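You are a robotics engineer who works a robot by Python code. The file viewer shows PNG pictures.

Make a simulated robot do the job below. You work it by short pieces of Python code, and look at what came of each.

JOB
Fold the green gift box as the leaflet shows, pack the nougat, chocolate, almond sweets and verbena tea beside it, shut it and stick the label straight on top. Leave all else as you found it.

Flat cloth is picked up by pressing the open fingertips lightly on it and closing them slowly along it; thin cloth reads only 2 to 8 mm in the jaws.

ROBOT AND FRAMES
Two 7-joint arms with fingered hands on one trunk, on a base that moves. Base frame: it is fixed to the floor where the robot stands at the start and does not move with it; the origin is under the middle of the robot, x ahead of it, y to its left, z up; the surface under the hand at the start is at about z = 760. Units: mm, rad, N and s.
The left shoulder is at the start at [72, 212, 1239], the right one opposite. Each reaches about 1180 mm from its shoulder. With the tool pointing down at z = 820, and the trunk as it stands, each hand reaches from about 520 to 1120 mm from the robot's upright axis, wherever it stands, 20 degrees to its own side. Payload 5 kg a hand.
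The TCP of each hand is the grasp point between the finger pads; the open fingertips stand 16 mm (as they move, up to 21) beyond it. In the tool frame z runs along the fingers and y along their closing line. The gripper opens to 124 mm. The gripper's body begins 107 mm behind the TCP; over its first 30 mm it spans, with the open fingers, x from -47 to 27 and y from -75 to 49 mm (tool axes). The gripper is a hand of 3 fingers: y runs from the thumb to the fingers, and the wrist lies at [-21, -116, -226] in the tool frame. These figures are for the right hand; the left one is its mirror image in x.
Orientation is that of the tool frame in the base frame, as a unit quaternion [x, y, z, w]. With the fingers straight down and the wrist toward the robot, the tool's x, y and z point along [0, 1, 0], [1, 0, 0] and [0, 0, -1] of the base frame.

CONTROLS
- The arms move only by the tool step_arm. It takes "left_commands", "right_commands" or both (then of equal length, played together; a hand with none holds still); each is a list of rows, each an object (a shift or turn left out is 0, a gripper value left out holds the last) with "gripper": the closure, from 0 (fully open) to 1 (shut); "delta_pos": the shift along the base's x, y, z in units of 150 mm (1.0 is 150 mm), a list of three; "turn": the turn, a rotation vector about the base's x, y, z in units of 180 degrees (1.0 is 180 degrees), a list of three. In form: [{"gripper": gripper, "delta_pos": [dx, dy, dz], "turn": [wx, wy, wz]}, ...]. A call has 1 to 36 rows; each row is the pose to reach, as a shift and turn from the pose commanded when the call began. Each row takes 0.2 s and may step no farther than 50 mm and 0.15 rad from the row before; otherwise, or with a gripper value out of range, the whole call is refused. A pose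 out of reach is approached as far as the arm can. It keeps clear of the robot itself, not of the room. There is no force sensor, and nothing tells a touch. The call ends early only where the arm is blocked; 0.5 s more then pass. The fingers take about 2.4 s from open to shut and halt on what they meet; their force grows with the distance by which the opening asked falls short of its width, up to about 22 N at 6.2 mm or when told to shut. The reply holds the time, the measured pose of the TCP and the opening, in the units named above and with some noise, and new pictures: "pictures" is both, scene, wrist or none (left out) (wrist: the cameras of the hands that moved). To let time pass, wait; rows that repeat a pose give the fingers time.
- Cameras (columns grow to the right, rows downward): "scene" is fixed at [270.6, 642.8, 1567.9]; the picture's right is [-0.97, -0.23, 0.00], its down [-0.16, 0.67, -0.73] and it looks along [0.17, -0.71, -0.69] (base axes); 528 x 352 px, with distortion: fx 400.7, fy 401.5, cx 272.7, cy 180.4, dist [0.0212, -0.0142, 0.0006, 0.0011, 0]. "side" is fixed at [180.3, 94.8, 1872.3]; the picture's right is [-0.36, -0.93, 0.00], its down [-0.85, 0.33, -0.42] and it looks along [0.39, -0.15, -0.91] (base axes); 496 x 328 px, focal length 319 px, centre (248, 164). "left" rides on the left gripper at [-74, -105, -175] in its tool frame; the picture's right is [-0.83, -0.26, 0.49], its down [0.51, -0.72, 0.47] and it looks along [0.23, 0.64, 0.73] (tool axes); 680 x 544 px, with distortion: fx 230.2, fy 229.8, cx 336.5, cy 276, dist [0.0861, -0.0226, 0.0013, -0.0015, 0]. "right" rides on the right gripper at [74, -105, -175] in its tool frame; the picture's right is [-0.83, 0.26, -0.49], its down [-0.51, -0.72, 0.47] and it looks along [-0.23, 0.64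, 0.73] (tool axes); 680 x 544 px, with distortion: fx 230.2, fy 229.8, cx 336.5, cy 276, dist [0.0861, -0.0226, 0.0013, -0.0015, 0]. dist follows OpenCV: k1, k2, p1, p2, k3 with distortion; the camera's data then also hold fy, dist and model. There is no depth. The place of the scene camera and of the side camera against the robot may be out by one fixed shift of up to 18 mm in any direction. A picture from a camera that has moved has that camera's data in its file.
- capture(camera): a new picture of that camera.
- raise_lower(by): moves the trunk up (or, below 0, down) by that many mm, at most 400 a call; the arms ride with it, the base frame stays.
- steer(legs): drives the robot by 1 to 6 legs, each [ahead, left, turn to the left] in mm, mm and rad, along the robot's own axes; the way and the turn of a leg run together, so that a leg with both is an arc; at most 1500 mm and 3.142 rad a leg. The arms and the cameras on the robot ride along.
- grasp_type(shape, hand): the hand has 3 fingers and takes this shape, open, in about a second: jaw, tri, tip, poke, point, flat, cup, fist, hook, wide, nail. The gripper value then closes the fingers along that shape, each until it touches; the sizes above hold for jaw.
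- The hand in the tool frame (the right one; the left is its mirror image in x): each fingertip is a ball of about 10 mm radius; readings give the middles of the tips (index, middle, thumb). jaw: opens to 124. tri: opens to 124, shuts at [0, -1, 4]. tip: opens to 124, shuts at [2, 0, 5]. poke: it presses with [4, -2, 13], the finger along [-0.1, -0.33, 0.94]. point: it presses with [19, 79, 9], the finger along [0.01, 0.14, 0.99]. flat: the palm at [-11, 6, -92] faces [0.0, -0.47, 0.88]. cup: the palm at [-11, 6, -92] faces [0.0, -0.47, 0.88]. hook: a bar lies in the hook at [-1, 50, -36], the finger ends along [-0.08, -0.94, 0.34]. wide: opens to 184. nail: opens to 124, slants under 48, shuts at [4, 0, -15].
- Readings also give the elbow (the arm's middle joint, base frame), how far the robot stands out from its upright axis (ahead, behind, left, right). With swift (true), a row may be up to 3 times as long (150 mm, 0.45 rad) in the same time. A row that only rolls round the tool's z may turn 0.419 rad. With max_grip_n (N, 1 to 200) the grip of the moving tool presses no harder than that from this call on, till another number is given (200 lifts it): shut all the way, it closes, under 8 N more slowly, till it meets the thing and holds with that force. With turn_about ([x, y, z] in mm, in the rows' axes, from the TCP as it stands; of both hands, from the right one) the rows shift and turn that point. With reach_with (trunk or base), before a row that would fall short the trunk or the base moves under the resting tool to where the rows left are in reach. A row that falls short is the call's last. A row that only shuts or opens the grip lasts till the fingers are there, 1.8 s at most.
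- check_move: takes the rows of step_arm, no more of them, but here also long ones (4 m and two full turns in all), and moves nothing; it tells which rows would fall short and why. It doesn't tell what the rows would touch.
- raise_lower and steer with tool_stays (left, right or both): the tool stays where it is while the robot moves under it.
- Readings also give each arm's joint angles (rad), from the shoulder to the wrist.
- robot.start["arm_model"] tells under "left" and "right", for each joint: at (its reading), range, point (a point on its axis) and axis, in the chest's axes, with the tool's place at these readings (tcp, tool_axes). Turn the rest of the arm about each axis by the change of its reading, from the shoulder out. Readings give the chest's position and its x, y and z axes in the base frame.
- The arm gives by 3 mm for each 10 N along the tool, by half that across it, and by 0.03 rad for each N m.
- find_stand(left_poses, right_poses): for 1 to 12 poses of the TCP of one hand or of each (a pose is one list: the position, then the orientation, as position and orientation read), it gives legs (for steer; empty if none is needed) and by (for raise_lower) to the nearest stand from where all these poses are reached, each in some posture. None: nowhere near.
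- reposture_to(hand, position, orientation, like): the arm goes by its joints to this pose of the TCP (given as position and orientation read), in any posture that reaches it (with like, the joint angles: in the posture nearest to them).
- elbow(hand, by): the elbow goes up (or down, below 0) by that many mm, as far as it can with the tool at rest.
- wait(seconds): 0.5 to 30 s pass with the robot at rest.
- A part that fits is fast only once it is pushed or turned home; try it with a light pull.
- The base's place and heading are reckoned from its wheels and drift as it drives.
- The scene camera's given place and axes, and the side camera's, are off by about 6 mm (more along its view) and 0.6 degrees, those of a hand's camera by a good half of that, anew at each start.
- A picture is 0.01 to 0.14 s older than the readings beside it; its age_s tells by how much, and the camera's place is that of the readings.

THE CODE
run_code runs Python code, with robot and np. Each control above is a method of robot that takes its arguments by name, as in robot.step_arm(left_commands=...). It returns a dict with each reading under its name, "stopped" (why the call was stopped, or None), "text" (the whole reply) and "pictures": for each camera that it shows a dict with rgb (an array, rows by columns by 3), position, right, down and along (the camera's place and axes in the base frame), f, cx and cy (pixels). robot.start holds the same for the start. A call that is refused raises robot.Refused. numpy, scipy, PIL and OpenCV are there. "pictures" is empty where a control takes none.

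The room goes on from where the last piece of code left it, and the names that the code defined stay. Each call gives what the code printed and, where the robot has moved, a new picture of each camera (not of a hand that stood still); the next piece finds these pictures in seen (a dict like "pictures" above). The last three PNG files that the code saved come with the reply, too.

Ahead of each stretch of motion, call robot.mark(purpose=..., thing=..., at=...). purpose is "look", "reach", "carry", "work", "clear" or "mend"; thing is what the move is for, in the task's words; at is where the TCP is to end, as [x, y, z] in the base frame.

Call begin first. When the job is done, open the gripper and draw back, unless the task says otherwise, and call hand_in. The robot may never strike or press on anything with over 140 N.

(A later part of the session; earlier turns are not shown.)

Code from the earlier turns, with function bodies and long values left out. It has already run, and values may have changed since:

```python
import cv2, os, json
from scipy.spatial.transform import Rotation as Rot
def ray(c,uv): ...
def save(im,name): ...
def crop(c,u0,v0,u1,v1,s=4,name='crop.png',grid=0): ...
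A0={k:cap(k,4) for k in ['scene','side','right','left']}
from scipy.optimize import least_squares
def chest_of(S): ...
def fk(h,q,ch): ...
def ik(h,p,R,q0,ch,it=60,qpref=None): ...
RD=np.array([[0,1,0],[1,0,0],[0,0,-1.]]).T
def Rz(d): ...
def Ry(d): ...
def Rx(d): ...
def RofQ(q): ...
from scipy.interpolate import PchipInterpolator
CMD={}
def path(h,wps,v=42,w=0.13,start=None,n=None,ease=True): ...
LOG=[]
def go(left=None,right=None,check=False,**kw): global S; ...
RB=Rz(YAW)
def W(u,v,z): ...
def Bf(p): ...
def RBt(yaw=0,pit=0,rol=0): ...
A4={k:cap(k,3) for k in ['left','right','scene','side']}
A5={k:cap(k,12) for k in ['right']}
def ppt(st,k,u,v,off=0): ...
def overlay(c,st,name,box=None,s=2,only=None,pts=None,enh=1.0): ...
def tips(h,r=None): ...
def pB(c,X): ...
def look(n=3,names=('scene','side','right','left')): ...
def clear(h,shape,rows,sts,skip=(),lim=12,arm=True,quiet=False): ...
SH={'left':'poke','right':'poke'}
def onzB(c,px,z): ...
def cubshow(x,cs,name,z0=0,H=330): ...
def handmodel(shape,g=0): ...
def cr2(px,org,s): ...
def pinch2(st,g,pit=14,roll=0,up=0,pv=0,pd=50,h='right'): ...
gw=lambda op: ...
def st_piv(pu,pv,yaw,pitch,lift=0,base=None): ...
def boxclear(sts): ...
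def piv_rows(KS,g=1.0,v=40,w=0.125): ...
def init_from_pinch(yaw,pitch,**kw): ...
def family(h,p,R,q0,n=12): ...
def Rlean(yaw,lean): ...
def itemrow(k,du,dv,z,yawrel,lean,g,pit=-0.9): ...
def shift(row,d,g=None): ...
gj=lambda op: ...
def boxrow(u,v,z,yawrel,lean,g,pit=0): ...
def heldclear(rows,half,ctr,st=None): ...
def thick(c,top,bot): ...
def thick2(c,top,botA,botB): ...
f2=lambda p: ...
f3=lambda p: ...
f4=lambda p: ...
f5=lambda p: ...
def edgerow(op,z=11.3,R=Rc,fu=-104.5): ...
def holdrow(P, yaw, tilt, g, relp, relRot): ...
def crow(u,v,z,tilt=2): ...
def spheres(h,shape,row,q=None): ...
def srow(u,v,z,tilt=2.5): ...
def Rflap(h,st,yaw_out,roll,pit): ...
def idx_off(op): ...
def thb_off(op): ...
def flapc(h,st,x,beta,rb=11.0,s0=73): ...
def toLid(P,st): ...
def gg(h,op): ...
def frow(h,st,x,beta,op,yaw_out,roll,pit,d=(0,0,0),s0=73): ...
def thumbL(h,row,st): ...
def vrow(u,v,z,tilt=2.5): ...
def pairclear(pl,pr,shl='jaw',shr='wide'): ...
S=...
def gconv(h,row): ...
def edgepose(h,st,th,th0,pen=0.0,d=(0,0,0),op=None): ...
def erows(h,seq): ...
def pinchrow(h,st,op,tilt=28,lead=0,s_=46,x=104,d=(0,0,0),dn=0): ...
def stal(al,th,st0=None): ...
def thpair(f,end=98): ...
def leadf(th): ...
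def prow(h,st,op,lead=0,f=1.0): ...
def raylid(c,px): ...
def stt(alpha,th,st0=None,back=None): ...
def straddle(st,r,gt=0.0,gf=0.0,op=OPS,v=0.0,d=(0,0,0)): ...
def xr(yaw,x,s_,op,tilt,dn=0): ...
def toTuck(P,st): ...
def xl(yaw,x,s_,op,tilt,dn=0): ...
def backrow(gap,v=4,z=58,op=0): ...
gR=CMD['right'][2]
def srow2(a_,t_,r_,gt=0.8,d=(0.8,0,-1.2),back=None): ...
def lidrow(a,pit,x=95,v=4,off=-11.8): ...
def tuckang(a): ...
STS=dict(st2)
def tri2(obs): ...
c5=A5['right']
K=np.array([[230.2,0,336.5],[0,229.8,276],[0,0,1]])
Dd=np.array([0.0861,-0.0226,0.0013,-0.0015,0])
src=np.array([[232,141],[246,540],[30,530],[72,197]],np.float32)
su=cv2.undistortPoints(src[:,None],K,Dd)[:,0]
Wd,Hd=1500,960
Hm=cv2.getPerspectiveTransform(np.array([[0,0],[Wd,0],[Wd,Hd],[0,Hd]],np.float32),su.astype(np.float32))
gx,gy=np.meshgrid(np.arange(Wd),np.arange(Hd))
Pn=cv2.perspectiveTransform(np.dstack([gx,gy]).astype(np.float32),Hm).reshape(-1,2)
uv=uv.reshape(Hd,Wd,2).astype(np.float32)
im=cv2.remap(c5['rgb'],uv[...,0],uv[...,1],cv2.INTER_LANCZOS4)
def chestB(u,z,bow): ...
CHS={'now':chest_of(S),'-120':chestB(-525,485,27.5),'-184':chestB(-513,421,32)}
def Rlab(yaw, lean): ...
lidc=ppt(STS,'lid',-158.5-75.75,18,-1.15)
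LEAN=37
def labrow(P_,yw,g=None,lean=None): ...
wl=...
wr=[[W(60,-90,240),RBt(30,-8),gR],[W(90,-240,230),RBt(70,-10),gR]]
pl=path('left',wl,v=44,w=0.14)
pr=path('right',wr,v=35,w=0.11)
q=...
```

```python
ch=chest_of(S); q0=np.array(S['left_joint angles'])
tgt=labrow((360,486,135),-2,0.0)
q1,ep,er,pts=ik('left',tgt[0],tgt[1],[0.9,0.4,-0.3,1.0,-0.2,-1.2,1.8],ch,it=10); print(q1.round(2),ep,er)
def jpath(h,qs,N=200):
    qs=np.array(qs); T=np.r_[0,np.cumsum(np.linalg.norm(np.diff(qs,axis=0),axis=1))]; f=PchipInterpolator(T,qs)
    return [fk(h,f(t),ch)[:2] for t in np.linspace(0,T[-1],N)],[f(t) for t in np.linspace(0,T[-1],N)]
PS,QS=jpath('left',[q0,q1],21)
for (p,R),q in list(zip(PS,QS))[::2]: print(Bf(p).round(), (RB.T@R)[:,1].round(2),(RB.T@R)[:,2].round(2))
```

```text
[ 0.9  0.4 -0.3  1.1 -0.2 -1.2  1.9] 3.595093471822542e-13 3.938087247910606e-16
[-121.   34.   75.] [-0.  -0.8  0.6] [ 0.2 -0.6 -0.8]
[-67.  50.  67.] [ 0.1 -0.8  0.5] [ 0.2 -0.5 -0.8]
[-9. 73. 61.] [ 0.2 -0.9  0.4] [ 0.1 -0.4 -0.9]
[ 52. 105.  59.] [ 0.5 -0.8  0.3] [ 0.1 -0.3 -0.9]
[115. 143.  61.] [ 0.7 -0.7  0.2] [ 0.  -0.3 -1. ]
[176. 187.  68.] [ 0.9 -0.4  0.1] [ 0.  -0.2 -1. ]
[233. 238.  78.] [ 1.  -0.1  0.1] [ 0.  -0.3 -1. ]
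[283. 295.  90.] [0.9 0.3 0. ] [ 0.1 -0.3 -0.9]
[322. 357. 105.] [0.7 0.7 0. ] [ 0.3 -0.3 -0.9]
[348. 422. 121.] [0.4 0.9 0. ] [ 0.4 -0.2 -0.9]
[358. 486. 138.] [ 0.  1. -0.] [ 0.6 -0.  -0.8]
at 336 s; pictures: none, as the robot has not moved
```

```python
qa=q0+0.1*(q1-q0); qb=q0+0.5*(q1-q0)
def lifted(q,P_):
    p,R=fk('left',q,ch)[:2]; Rl=Ry(0)
    sh=fk('left',q,ch)[2][1]; a=p-sh; b=W(*P_)-sh
    ax=np.cross(a,b); Rr=Rot.from_rotvec(ax/np.linalg.norm(ax)*np.arccos(a@b/np.linalg.norm(a)/np.linalg.norm(b))).as_matrix()
    return [W(*P_),Rr@R]
wl=[lifted(q0+0.08*(q1-q0),(-100,62,140))+[0.95],lifted(q0+0.3*(q1-q0),(20,160,195))+[0.7],lifted(q0+0.55*(q1-q0),(180,270,205))+[0.45],lifted(q0+0.8*(q1-q0),(305,395,175))+[0.2],labrow((360,486,135),-2,0.0)]
pl=path('left',wl,v=44,w=0.14); pr=path('right',wr,v=40,w=0.12)
print(len(pl),len(pr))
clear('left','jaw',pl,STS,lim=50); clear('right','wide',pr,STS,lim=40); pairclear(pl,pr)
r=go(left=pl,right=pr,check=True)
q=np.array(S['left_joint angles'])
for i,row in enumerate(pl):
    q,ep,er,pts=ik('left',row[0],row[1],q,chest_of(S),it=10)
    if i%2==0: print(i,round(ep,1),q.round(2),Bf(pts[3]).round(),Bf(pts[5]).round())
```

```text
25 11
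left [(25.2, 0, 'mtip', 'back'), (25.2, 0, 'mtip', 'lid'), (29.0, 0, 'ttip', 'back'), (29.0, 0, 'ttip', 'lid'), (31.0, 0, 'middle', 'back'), (31.0, 0, 'middle', 'lid'), (32.1, 0, 'thumb', 'back'), (32.1, 0, 'thumb', 'lid'), (42.9, 0, 'itip', 'back'), (42.9, 0, 'itip', 'lid'), (43.8, 24, 'mtip', 'disp'), (45.0, 0, 'thumb', 'dustL'), (45.9, 0, 'thumb', 'sideL'), (46.9, 0, 'thumb', 'inL'), (46.9, 0, 'thumb', 'topL'), (47.1, 0, 'thumb', 'earBL'), (49.6, 24, 'middle', 'disp')]
right []
pair (116, 0, 'middle', 'ttip') [ 1.2  0.7 -1.2  1.1  0.3 -1.1  2.4] [ 1.1  1.  -1.   1.7  1.8 -1.  -0.8]
every row is in reach
left fingertips at the last pose, as now bent (base frame): [[633.0, 725.0, 903.0], [613.0, 715.0, 891.0], [627.0, 711.0, 900.0]]
right fingertips at the last pose, as now bent (base frame): [[610.0, -20.0, 992.0], [635.0, -20.0, 992.0], [619.0, -96.0, 981.0]]
0 0.0 [ 0.7  1.  -1.1  2.   2.3 -0.4 -1.8] [-411.  593.  354.] [-142.  269.  215.]
2 0.0 [ 0.9  1.1 -1.3  2.   2.2 -0.3 -1.4] [-391.  624.  427.] [-126.  296.  292.]
4 0.0 [ 1.3  1.2 -1.6  2.   2.  -0.2 -0.9] [-358.  633.  501.] [-80. 325. 347.]
6 0.0 [ 1.6  1.1 -1.9  1.9  1.6 -0.2 -0.2] [-332.  629.  548.] [-41. 345. 370.]
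8 0.0 [ 1.6  1.1 -1.8  1.9  1.1 -0.3  0.4] [-324.  623.  540.] [ -7. 357. 382.]
10 0.0 [ 1.5  1.1 -1.6  1.8  1.  -0.5  0.7] [-311.  613.  526.] [ 30. 362. 394.]
12 0.0 [ 1.4  1.  -1.6  1.7  0.8 -0.6  1. ] [-301.  604.  511.] [ 57. 370. 394.]
14 0.0 [ 1.4  1.  -1.5  1.6  0.7 -0.7  1.3] [-290.  592.  492.] [ 82. 377. 384.]
16 0.0 [ 1.3  0.9 -1.4  1.5  0.6 -0.8  1.6] [-275.  575.  475.] [110. 380. 373.]
18 0.0 [ 1.3  0.9 -1.4  1.4  0.6 -0.9  1.8] [-258.  556.  460.] [137. 382. 363.]
20 0.0 [ 1.3  0.8 -1.3  1.3  0.4 -1.   2. ] [-247.  537.  441.] [155. 381. 341.]
22 0.0 [ 1.2  0.8 -1.3  1.2  0.4 -1.1  2.2] [-230.  511.  423.] [179. 378. 321.]
24 0.0 [ 1.2  0.7 -1.2  1.1  0.3 -1.1  2.4] [-215.  485.  412.] [201. 376. 305.]
at 336 s; pictures: scene, side
```

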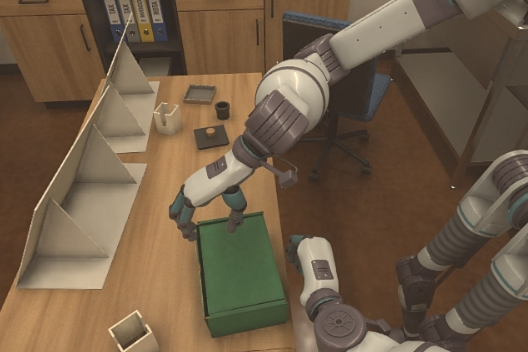

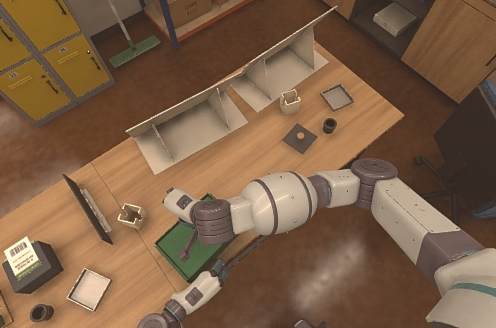

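```python
robot.mark(purpose='reach',thing='label',at=pl[-1][0].tolist())
r=go(left=pl,right=pr)
if not r['stopped']:
    S=robot.grasp_type(shape='tip',hand='left'); LOG.append(S); SH['left']='tip'; CMD['left'][2]=0.0
    print(S['text'])
cams=look(4)
save(crop(cams['left'],0,0,680,544,1.8,None),'l.png')
```

```text
left at [626.0, 716.5, 902.4] err [ 0.2 -0.   4.2] rot err 0.009 open 105.5 q [1.093, 0.621, -0.904, 1.056, 0.143, -1.196, 2.244]
right at [619.3, -57.7, 989.7] err [-0.7 -0.4 -0.3] rot err 0.007 open 55.5 q [1.058, 1.002, -0.956, 1.695, 1.772, -0.977, -0.819]
time: 342.7
left_position: [626.1, 716.1, 901.9]
left_orientation: [-0.149, 0.937, 0.051, 0.31]
left_opening: 122.7
left_shape: tip
left_fingertips: [[-0.5, 69.9, 3.4], [12.8, -4.4, -54.2], [0.1, -72.1, 2.1]]
left_joint angles: [1.093, 0.621, -0.904, 1.056, 0.143, -1.196, 2.243]
left_elbow: [81.8, 500.2, 1123.1]
right_position: [619.5, -57.7, 989.4]
right_orientation: [0.002, 0.996, 0.084, 0.001]
right_opening: 55.5
right_shape: wide
right_fingertips: [[9.4, 37.5, 4.7], [-15.8, 37.8, 5.6], [0.4, -38.7, 3.9]]
right_joint angles: [1.058, 1.002, -0.956, 1.695, 1.772, -0.977, -0.819]
right_elbow: [344.5, -541.5, 1190.7]
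trunk travel left (down, up): [-544.0, 20.0]
robot x, y, heading: [-88.0, -65.3, 0.346]
stands out: [955.0, 260.0, 572.0, 692.0]
chest position: [-89.4, -60.5, 1364.5]
chest axes: [[0.9228, 0.3305, -0.1981], [-0.3372, 0.9414, 0.0], [0.1865, 0.0668, 0.9802]]
at 343 s; pictures: scene, right, left, side, l.png
```

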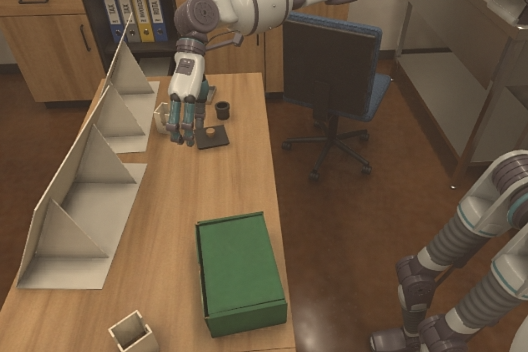

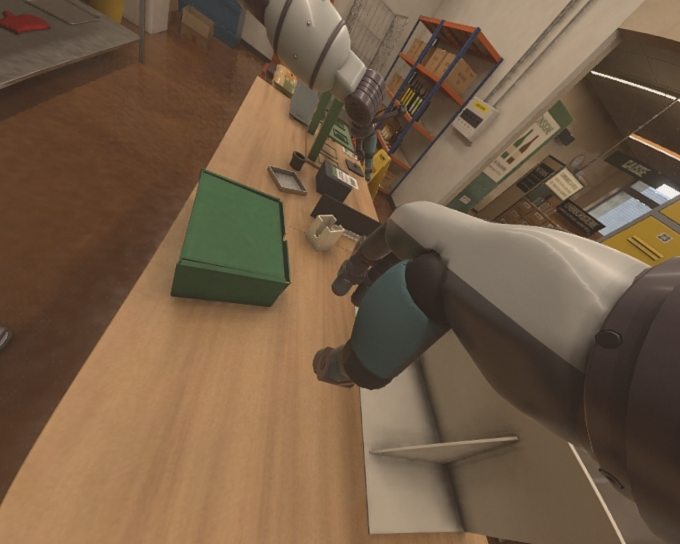

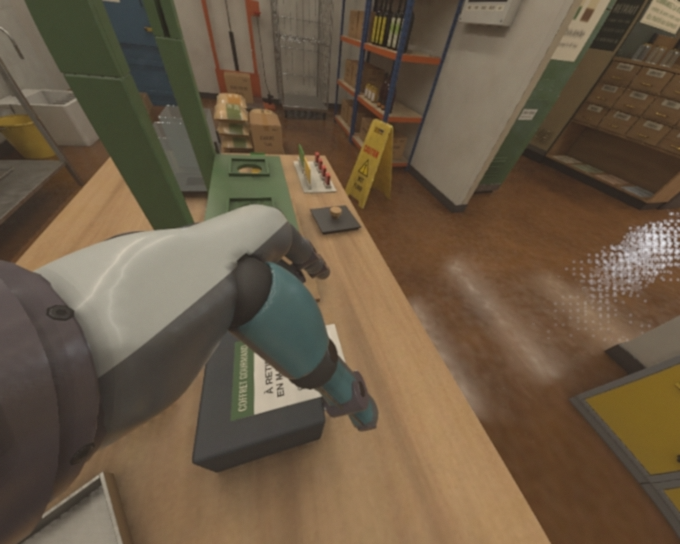

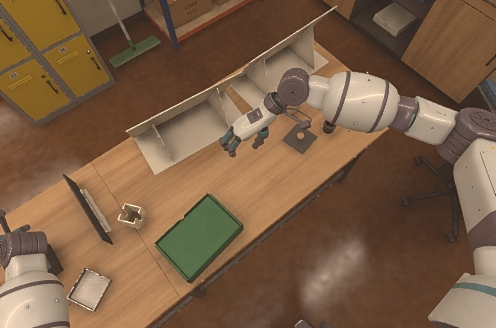

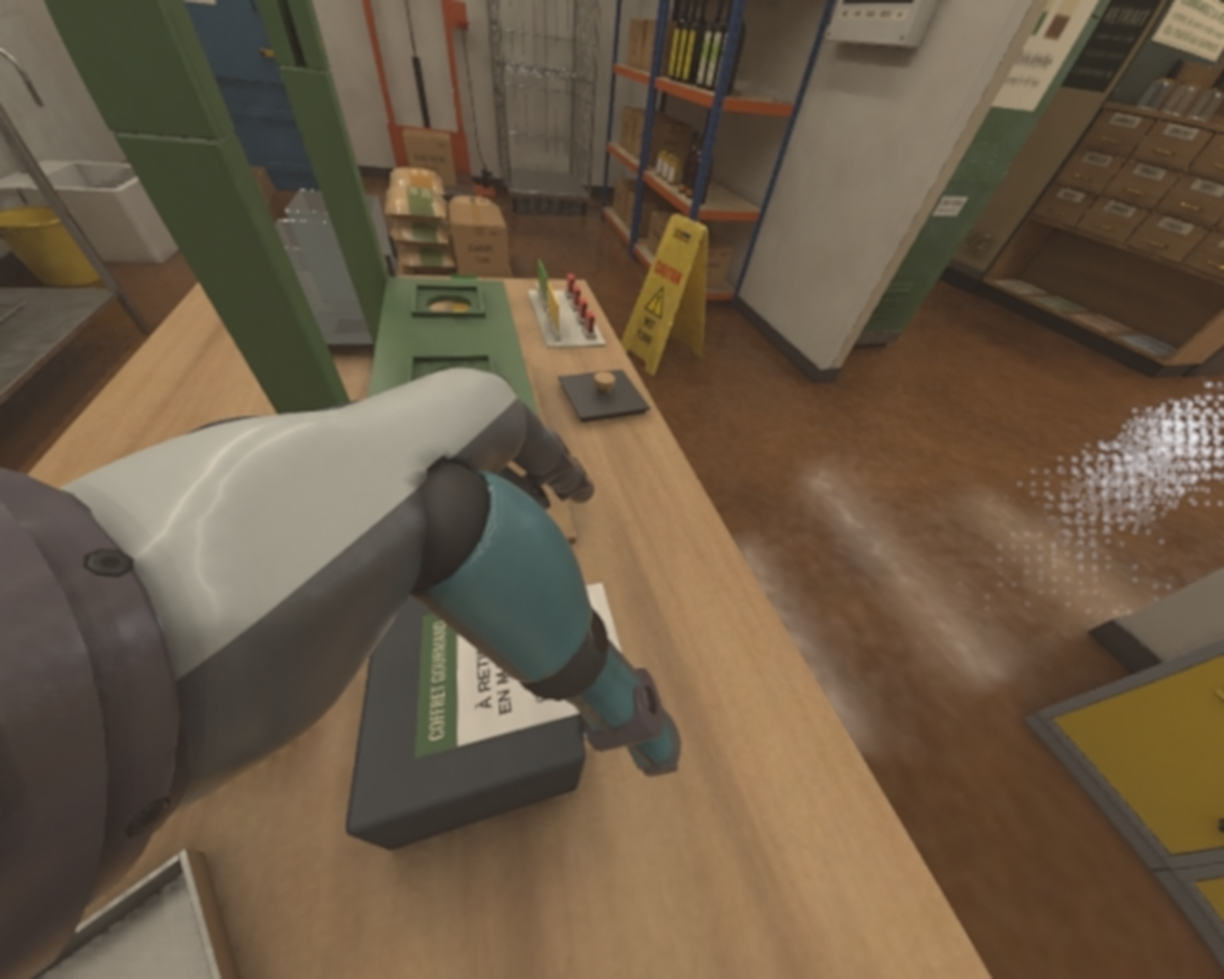

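```python
CL1=cams
def labcorners(u,v,z,yaw,pit=0,rol=0,L=114.7,Wd=76.6):
    R=Rz(yaw)@Ry(pit)@Rx(rol); return np.array([[L/2,-Wd/2,0],[L/2,Wd/2,0],[-L/2,Wd/2,0],[-L/2,-Wd/2,0]])@R.T+[u,v,z]
LC=labcorners(319.2,488,71.4,-1.9)
cl=cams['left']
a=overlay(cl,None,None,box=(180,300,400,490),s=6,pts=list(LC)+list(tips('left')))
save(a,'l.png')
print(pB(cl,LC))
save(crop(cl,180,300,400,490,6,None,grid=20),'l2.png')
```

```text
[[356.4 387.6]
 [337.2 324.1]
 [239.5 342.7]
 [236.9 420.9]]
at 343 s; pictures: l.png, l2.png
```

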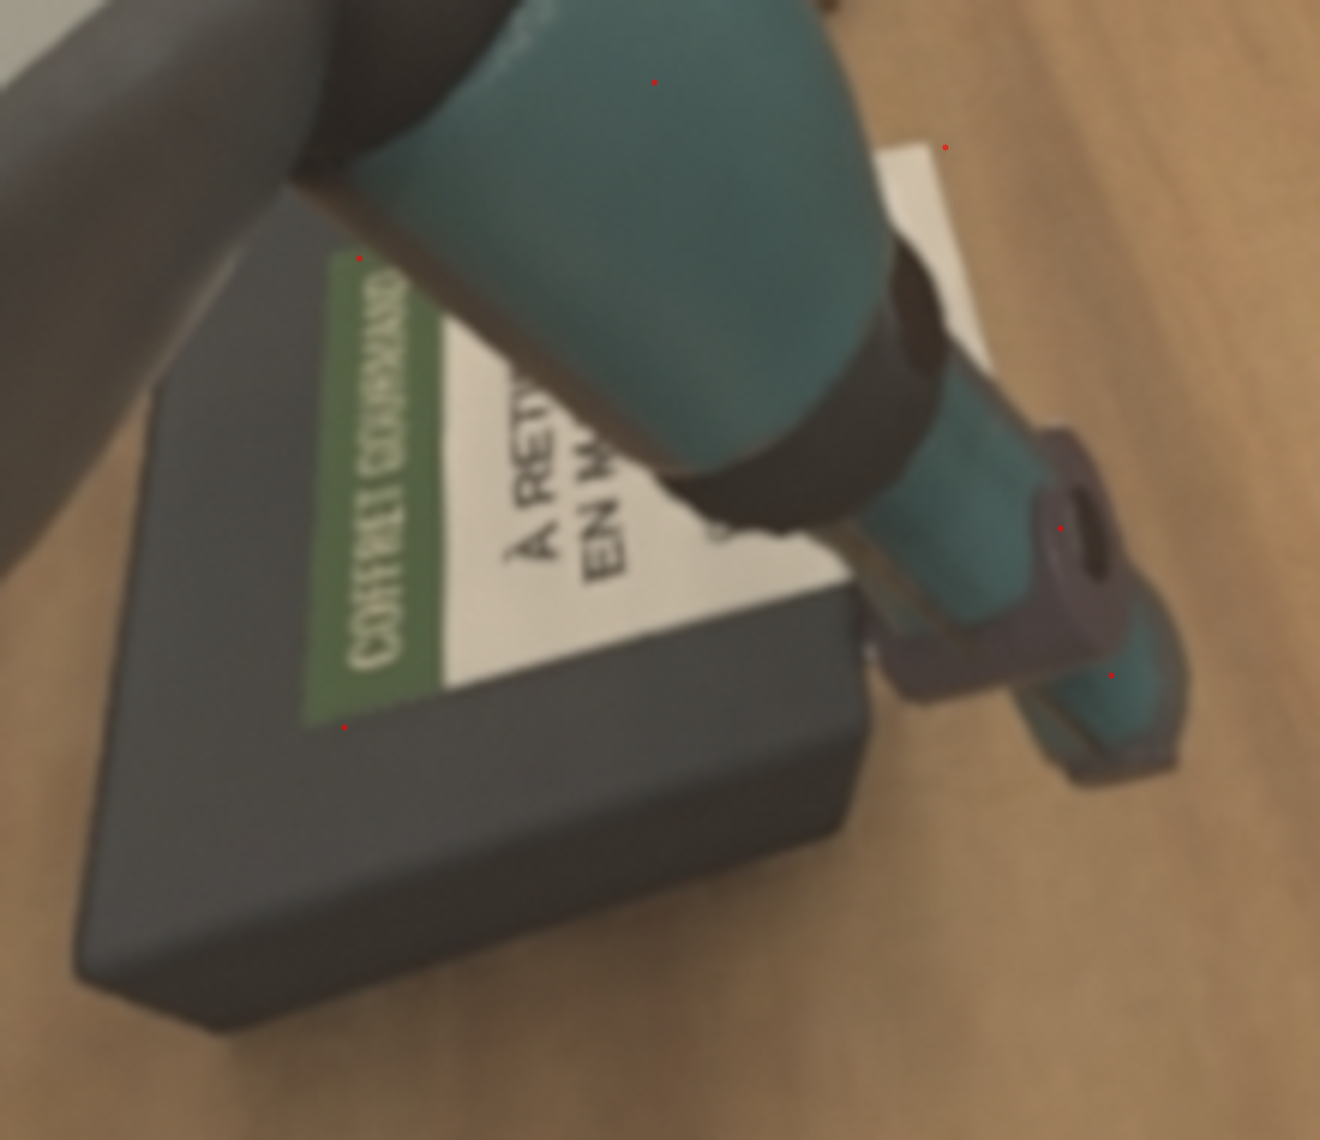

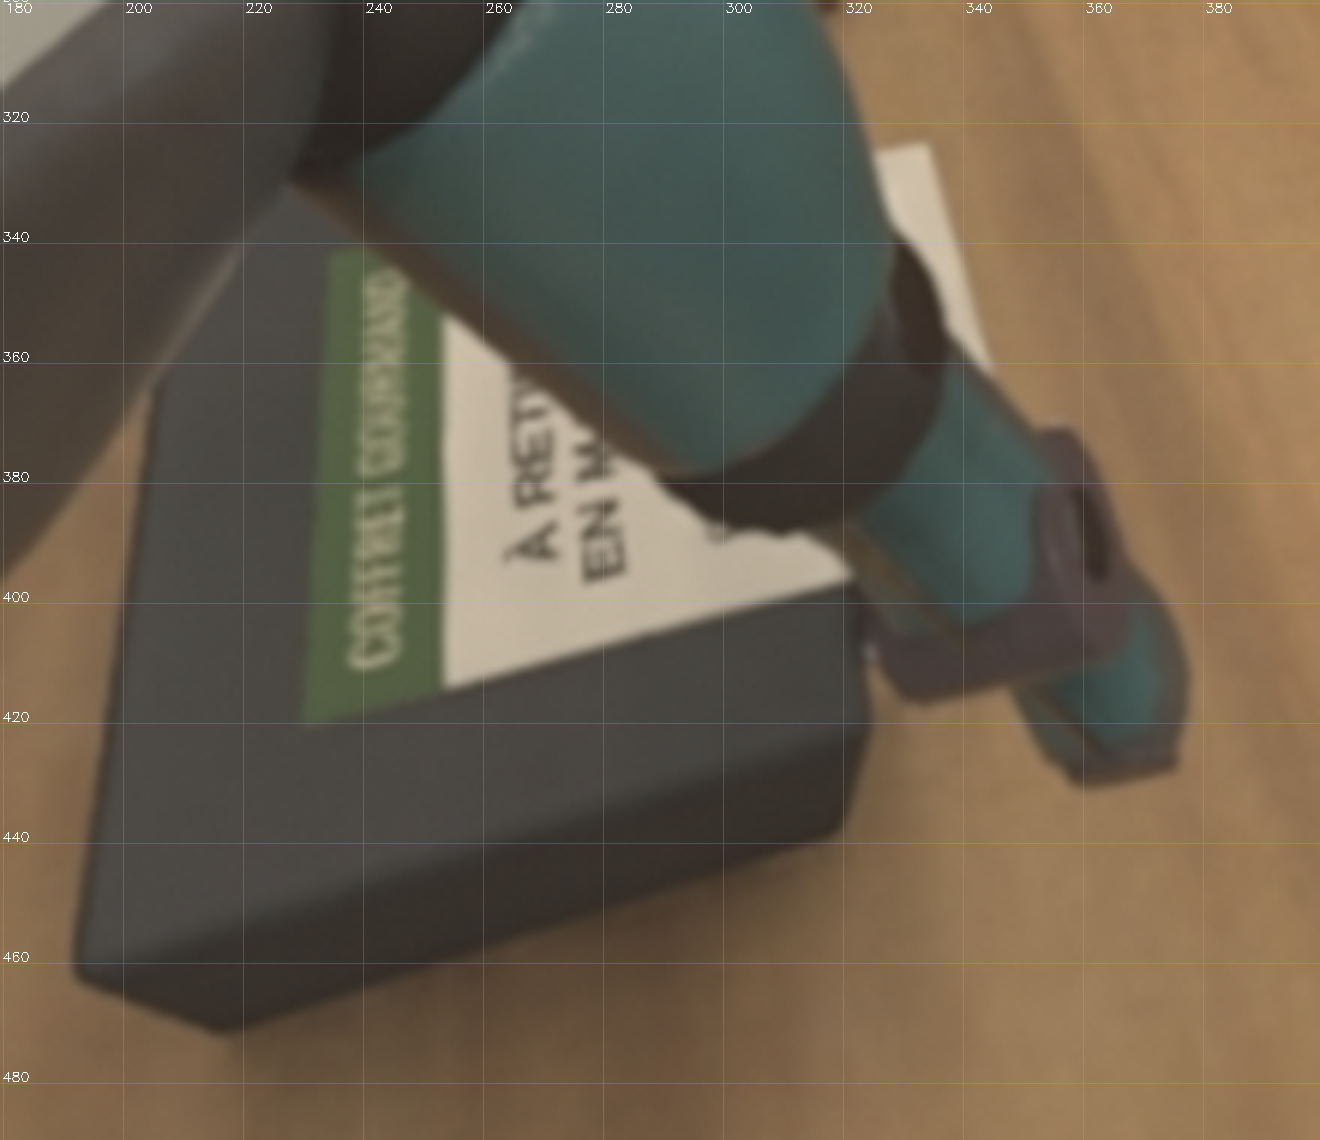

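```python
def edged(c,A,B,p):
    P_=pB(c,np.linspace(A,B,60)); d=np.linalg.norm(P_-p,axis=1); i=min(max(d.argmin(),1),58); t=P_[i+1]-P_[i-1]; t/=np.linalg.norm(t)
    return np.cross(t,p-P_[i])
def labres(Cn,c,cor,edg):
    r=[(pB(c,Cn[i][None])[0]-np.array(p)) for i,p in cor]
    r+=[[edged(c,Cn[i],Cn[(i+1)%4],np.array(p))] for i,p in edg]
    return np.concatenate(r)
O1=(cl,[(1,(334.7,323.3)),(2,(234.8,341.7)),(3,(229.7,420.7))],[(3,(253.7,414.5)),(3,(321.5,395.8)),(0,(344.8,361.5))])
so=least_squares(lambda x:labres(labcorners(*x),*O1),[319,488,71,-2]); print(so.x.round(1),so.fun.round(1))
for z in (68,71,74,77):
    so=least_squares(lambda x:labres(labcorners(x[0],x[1],z,x[2],L=x[3],Wd=x[4]),*O1),[319,488,-2,114,76]); print(z,so.x.round(1),so.fun.round(1))
# dispenser's vertical near-right edge gives its height
b=onzB(cl,(216.5,472),0); print(b)
for z in (68,71,74,77): print(z,onzB(cl,(191.6,461.5),z).round(1))
print(tips('left').round(1))
```

```text
[314.5 488.2  75.   -2.5] [-0.3  0.2 -0.2 -0.3  0.2  0.1  0.3 -0.2 -0.2]
68 [314.8 491.2  -2.5 118.   78.6] [-0.3  0.3 -0.2 -0.2  0.2  0.1  0.3 -0.2 -0.3]
71 [314.7 489.9  -2.5 116.6  77.7] [-0.3  0.3 -0.2 -0.2  0.2  0.1  0.3 -0.2 -0.3]
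74 [314.6 488.6  -2.5 115.3  76.8] [-0.3  0.3 -0.2 -0.2  0.2  0.1  0.3 -0.2 -0.3]
77 [314.5 487.3  -2.5 113.9  75.9] [-0.3  0.3 -0.2 -0.2  0.2  0.1  0.3 -0.2 -0.3]
[229.4 432.    0. ]
68 [226.8 434.3  68. ]
71 [227.7 433.6  71. ]
74 [228.6 433.   74. ]
77 [229.5 432.4  77. ]
[[362.2 555.4 139.7]
 [315.  482.3 177.7]
 [356.8 413.5 139.9]]
at 343 s; pictures: none, as the robot has not moved
```

```python
LEAN=34
def mid(h='left'): t=tips(h); return (t[0]+t[2])/2
ERR=np.array([0,0,4.0])
def pinchrow(P_,yw,g=None,lean=None):
    R=Rlab(yw,LEAN if lean is None else lean); return [W(*(np.array(P_)-ERR))-R@np.array([0,-1.0,3.5]),R,g]
wl=[pinchrow((362,486.2,110),-2.3,gj(104)),pinchrow((362,486.2,84),-2.3,gj(96))]
pl=path('left',wl,v=16,w=0.1)
print(len(pl)); clear('left','tip',pl,STS,lim=25)
robot.mark(purpose='reach',thing='label',at=pl[-1][0].tolist())
r=go(left=pl)
cams=look(4); cl=cams['left']; print(S['left_fingertips'],tips('left').round(1),mid())
LC=labcorners(314.5,488,75.5,-2.5)
save(overlay(cl,None,None,box=(150,230,410,490),s=5,pts=list(LC)+list(tips('left'))),'l.png')
```

```text
5
left [(9.1, 4, 'ttip', 'disp'), (10.5, 4, 'thumb', 'disp'), (19.0, 4, 'itip', 'disp'), (20.4, 4, 'middle', 'disp'), (24.3, 4, 'index', 'disp')]
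left at [627.2, 717.2, 846.5] err [-0.5 -1.3  3.6] rot err 0.011 open 93.9 q [1.096, 0.56, -0.929, 0.911, 0.15, -1.124, 2.229]
[[-0.2, 50.6, 5.8], [13.2, -4.1, -58.8], [0.8, -52.7, 5.1]] [[364.1 536.7  81.7]
 [315.4 483.5 128.1]
 [359.7 433.5  81.9]] [361.9 485.1  81.8]
at 344 s; pictures: scene, left, side, l.png
```

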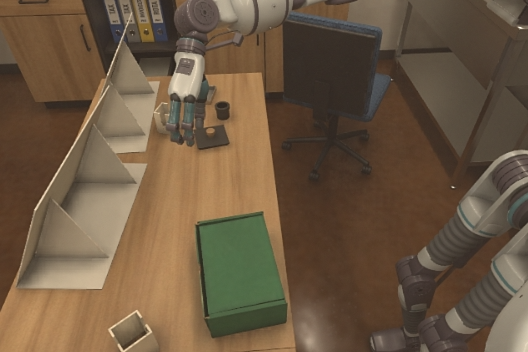

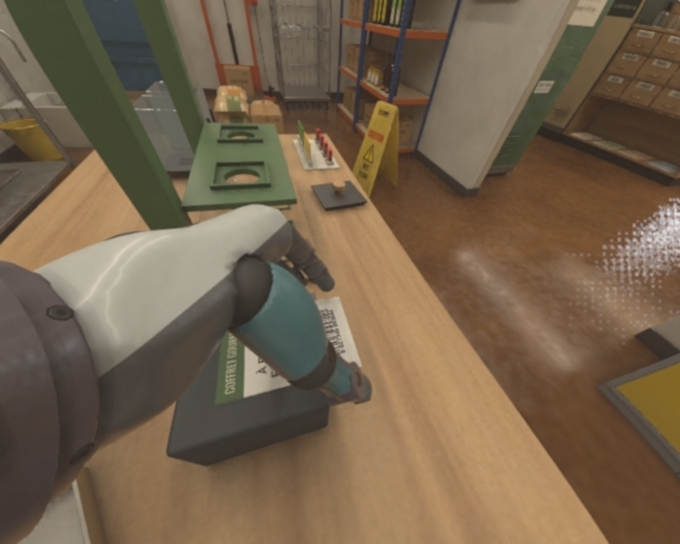

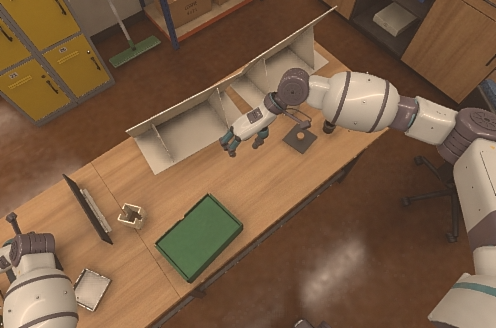

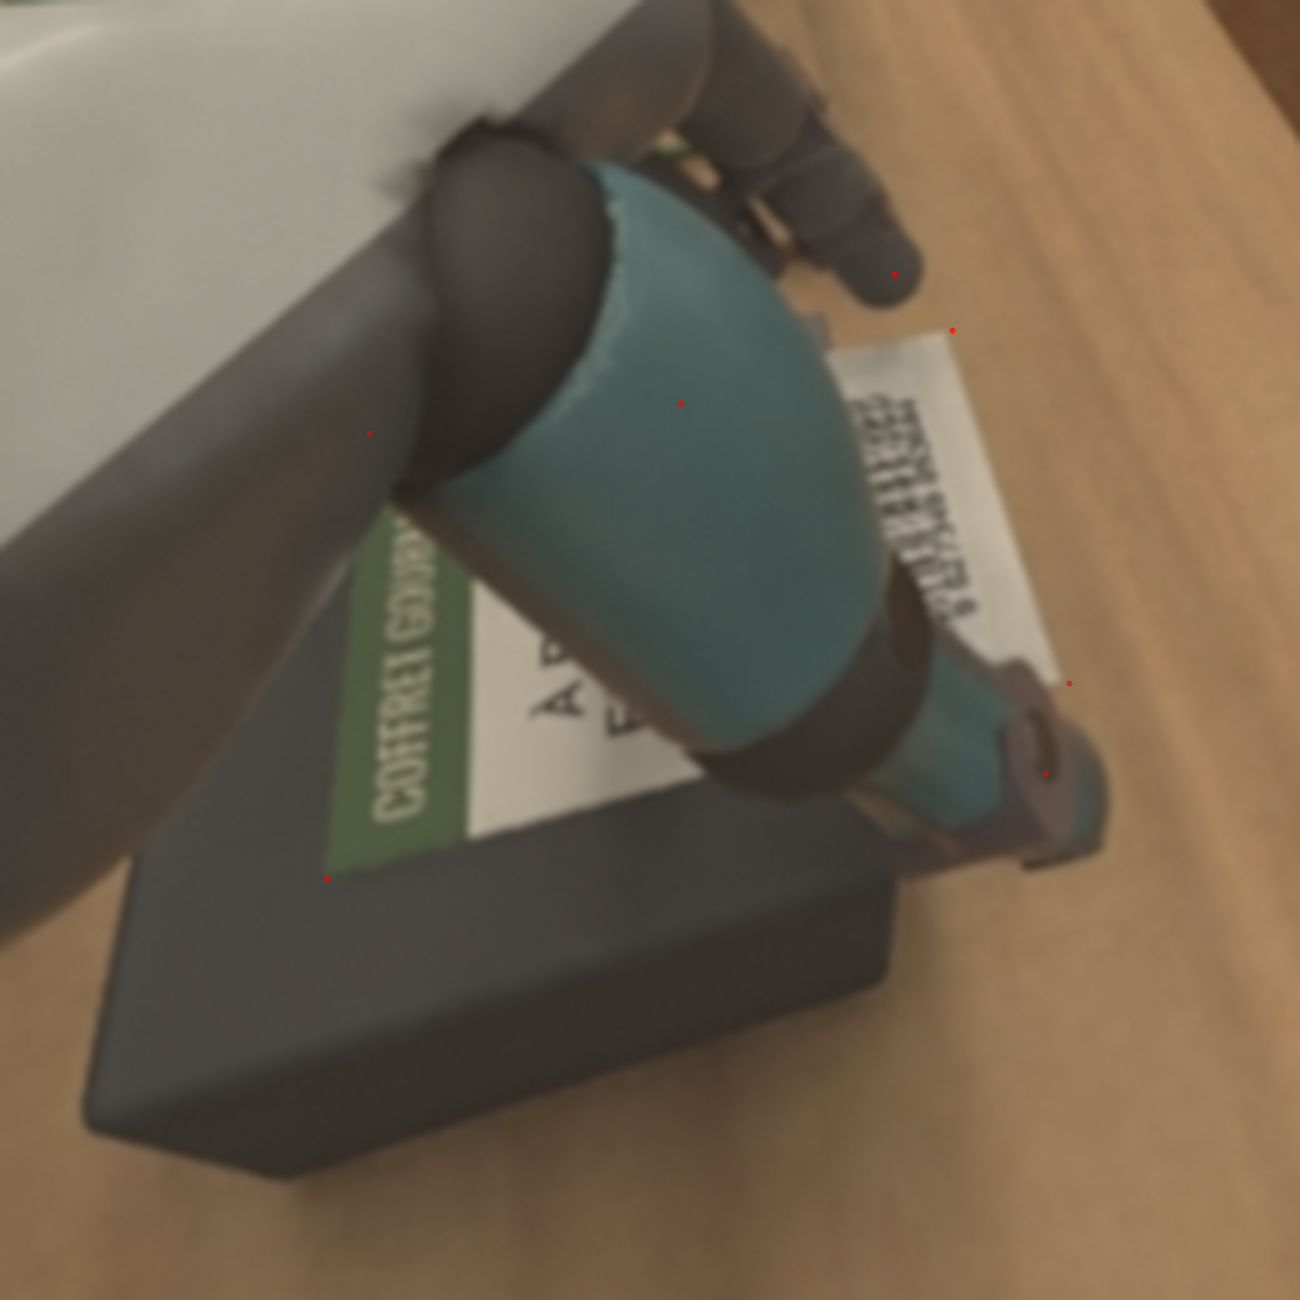

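```python
CL2=cams
O2=(cl,[(1,(338.9,296.3)),(0,(361.5,366.3)),(3,(214.3,405.5))],[(3,(243.1,397.1)),(3,(290.1,385.1)),(1,(315.5,299.9)),(2,(219.9,341.5))])
so=least_squares(lambda x:np.r_[labres(labcorners(*x[:4],L=x[4],Wd=x[5]),*O1),labres(labcorners(*x[:4],L=x[4],Wd=x[5]),*O2)],[319,488,71,-2,114,76]); print(so.x.round(1),so.fun.round(1))
print(np.sqrt(np.diag(np.linalg.inv(so.jac.T@so.jac))).round(1)*0.4)
so=least_squares(lambda x:labres(labcorners(*x),*O2),[319,488,71,-2]); print(so.x.round(1),so.fun.round(1))
print(labcorners(*so.x).round(1))
# apparent index centre -> offset
o,d=ray(cl,(325.9,283.1)); t=W(*tips('left')[0]); s=(t-o)@d; print('index offset',RB.T@(o+d*s-t), s)
print(Bf(cl['position']))
save(crop(cams['right'],290,90,410,230,8,None),'r.png')
```

```text
[313.8 486.8  78.   -2.5 112.8  75.4] [-0.9  0.6 -0.4  0.  -0.2  0.3  0.2 -0.3  0.6  0.3 -0.5  0.9  0.1 -0.1 -0.3 -0.2  0.4  0.   0.7]
[0.1 1.  2.1 0.1 1.1 0.8]
[313.4 488.8  73.9  -2.4] [-0.3 -0.2  0.2  0.1 -0.3 -0.1 -0.3  0.4  0.3  0.4]
[[369.1 448.2  73.9]
 [372.2 524.7  73.9]
 [257.6 529.4  73.9]
 [254.5 452.9  73.9]]
index offset [-2.5  1.9  1. ] 248.47842207419956
[315.7 383.9 271.7]
at 344 s; pictures: r.png
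```

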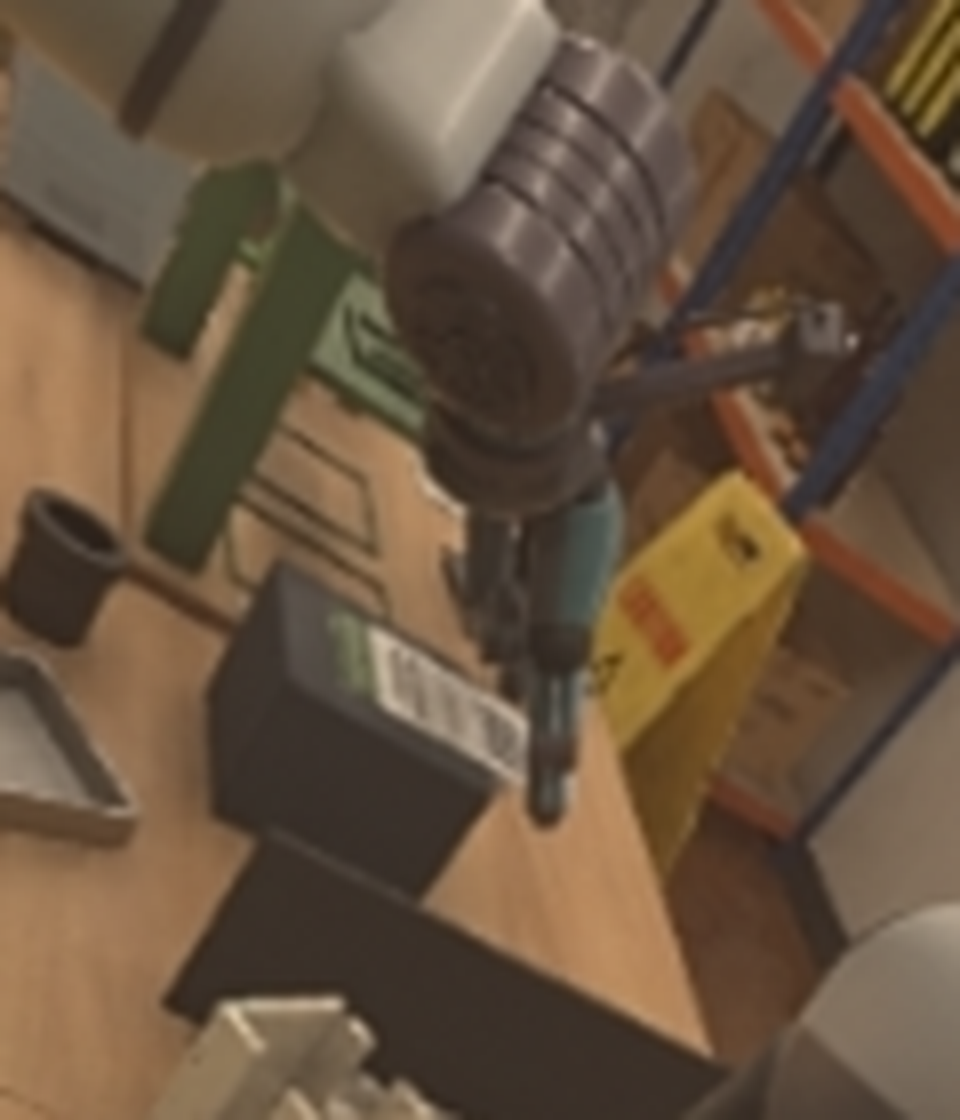

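```python
d=np.array([361.3,484.4,74.0])-mid(); print(d)
row=shift(CMD['left'],d)
r=go(left=[row])
print(tips('left').round(1))
r=go(left=[[row[0],row[1],gj(79)]],max_grip_n=4)
print(S['left_fingertips'],tips('left').round(1),mid())
cams=look(4); cl=cams['left']
save(overlay(cl,None,None,box=(150,230,410,490),s=5,pts=list(labcorners(313.5,488,75.5,-2.4))+list(tips('left'))),'l.png')
```

```text
[-0.6 -0.7 -7.8]
left at [625.4, 716.9, 839.2] err [-2.  -0.8  4.1] rot err 0.011 open 96.8 q [1.089, 0.555, -0.929, 0.902, 0.143, -1.115, 2.234]
[[362.4 544.3  75. ]
 [315.7 484.3 119. ]
 [357.1 427.9  76.2]]
left at [625.4, 717.0, 839.3] err [-2.  -0.7  4.2] rot err 0.011 open 80.0 q [1.091, 0.555, -0.929, 0.902, 0.143, -1.115, 2.234]
[[0.3, 48.8, 4.8], [12.5, -3.6, -56.2], [-0.7, -51.0, 3.7]] [[361.3 535.3  75.1]
 [315.7 484.4 119.1]
 [358.4 435.6  76.6]] [359.9 485.5  75.9]
at 347 s; pictures: scene, left, side, l.png
```

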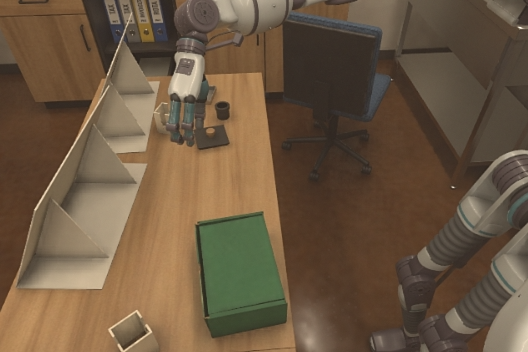

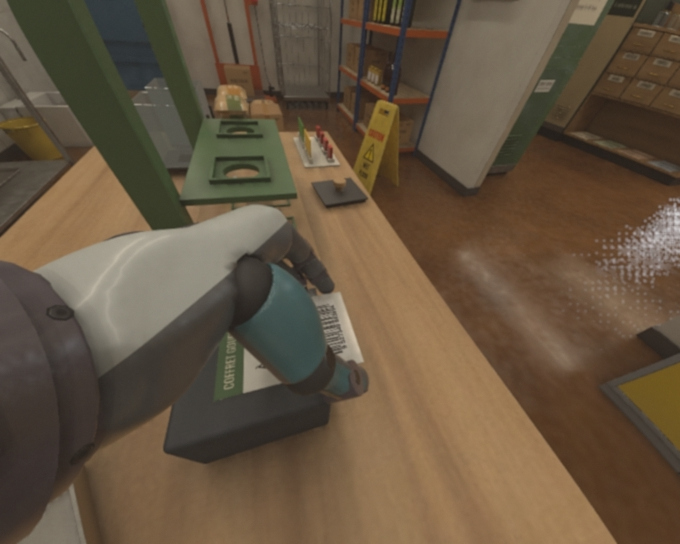

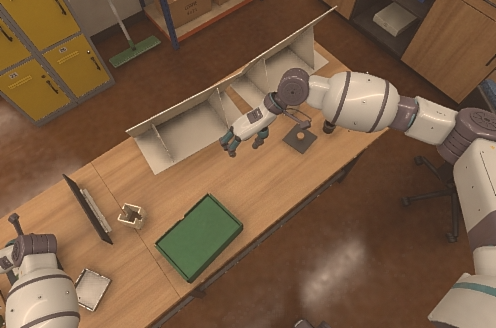

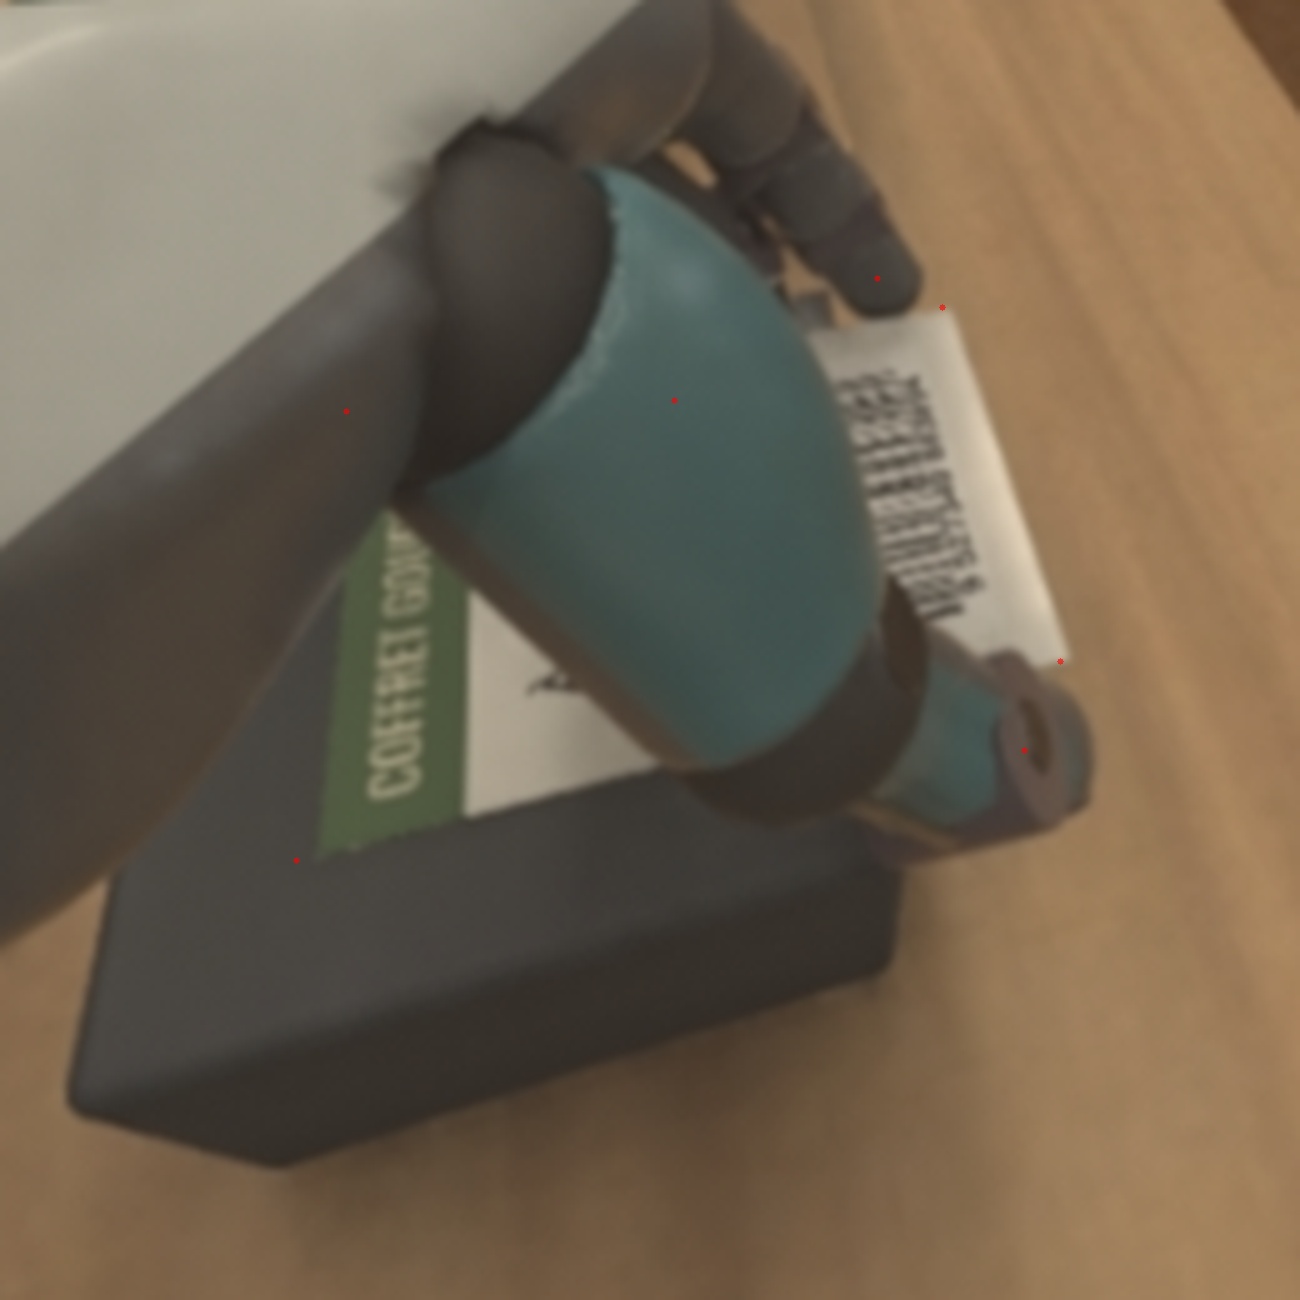

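```python
O3=(cl,[(1,(340.1,291.9)),(0,(363.7,361.9)),(3,(212.9,401.1))],[(3,(242.3,393.1)),(3,(281.5,383.3)),(1,(311.1,295.9)),(2,(218.3,344.5))])
so=least_squares(lambda x:labres(labcorners(*x,L=114,Wd=76),*O3),[319,488,71,-2]); print(so.x.round(1),so.fun.round(1))
o,d=ray(cl,(326.1,285.3)); t=W(*tips('left')[0]); s=(t-o)@d; print('index offset',RB.T@(o+d*s-t), s)
print(cl['position'], cl.get('age_s'), np.array(S['left_position'])+RofQ(S['left_orientation'])@[-74,-105,-175])
row=shift(CMD['left'],(1.0,0,-2.0))
r=go(left=[row])
r=go(left=[[row[0],row[1],gj(68)]],max_grip_n=4)
print(S['left_fingertips'],tips('left').round(1),mid())
cams=look(4); cl=cams['left']
save(overlay(cl,None,None,box=(150,230,410,490),s=5,pts=list(labcorners(*so.x,L=114,Wd=76))+list(tips('left'))),'l.png')
```

```text
[315.6 487.1  75.6  -2.4] [-0.1 -0.3  0.2  0.  -0.3  0.1 -0.1  0.5  0.6  0.3]
index offset [ 1.1 -0.3  0. ] 248.17857772570827
[ 622.5  604.7 1025. ] 0.115 [ 624.2  606.3 1026. ]
left at [626.6, 717.7, 837.8] err [-1.8 -0.3  4.7] rot err 0.011 open 80.1 q [1.091, 0.552, -0.929, 0.89, 0.141, -1.108, 2.232]
left at [626.2, 718.0, 838.0] err [-2.2 -0.   4.9] rot err 0.011 open 65.6 q [1.091, 0.552, -0.929, 0.89, 0.141, -1.108, 2.234]
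[[0.1, 40.7, 4.4], [13.1, -3.8, -64.5], [-0.4, -44.3, 3.7]] [[362.1 527.9  74.3]
 [311.7 485.  124.4]
 [359.5 443.   75.2]] [360.8 485.4  74.7]
at 349 s; pictures: scene, left, side, l.png
```

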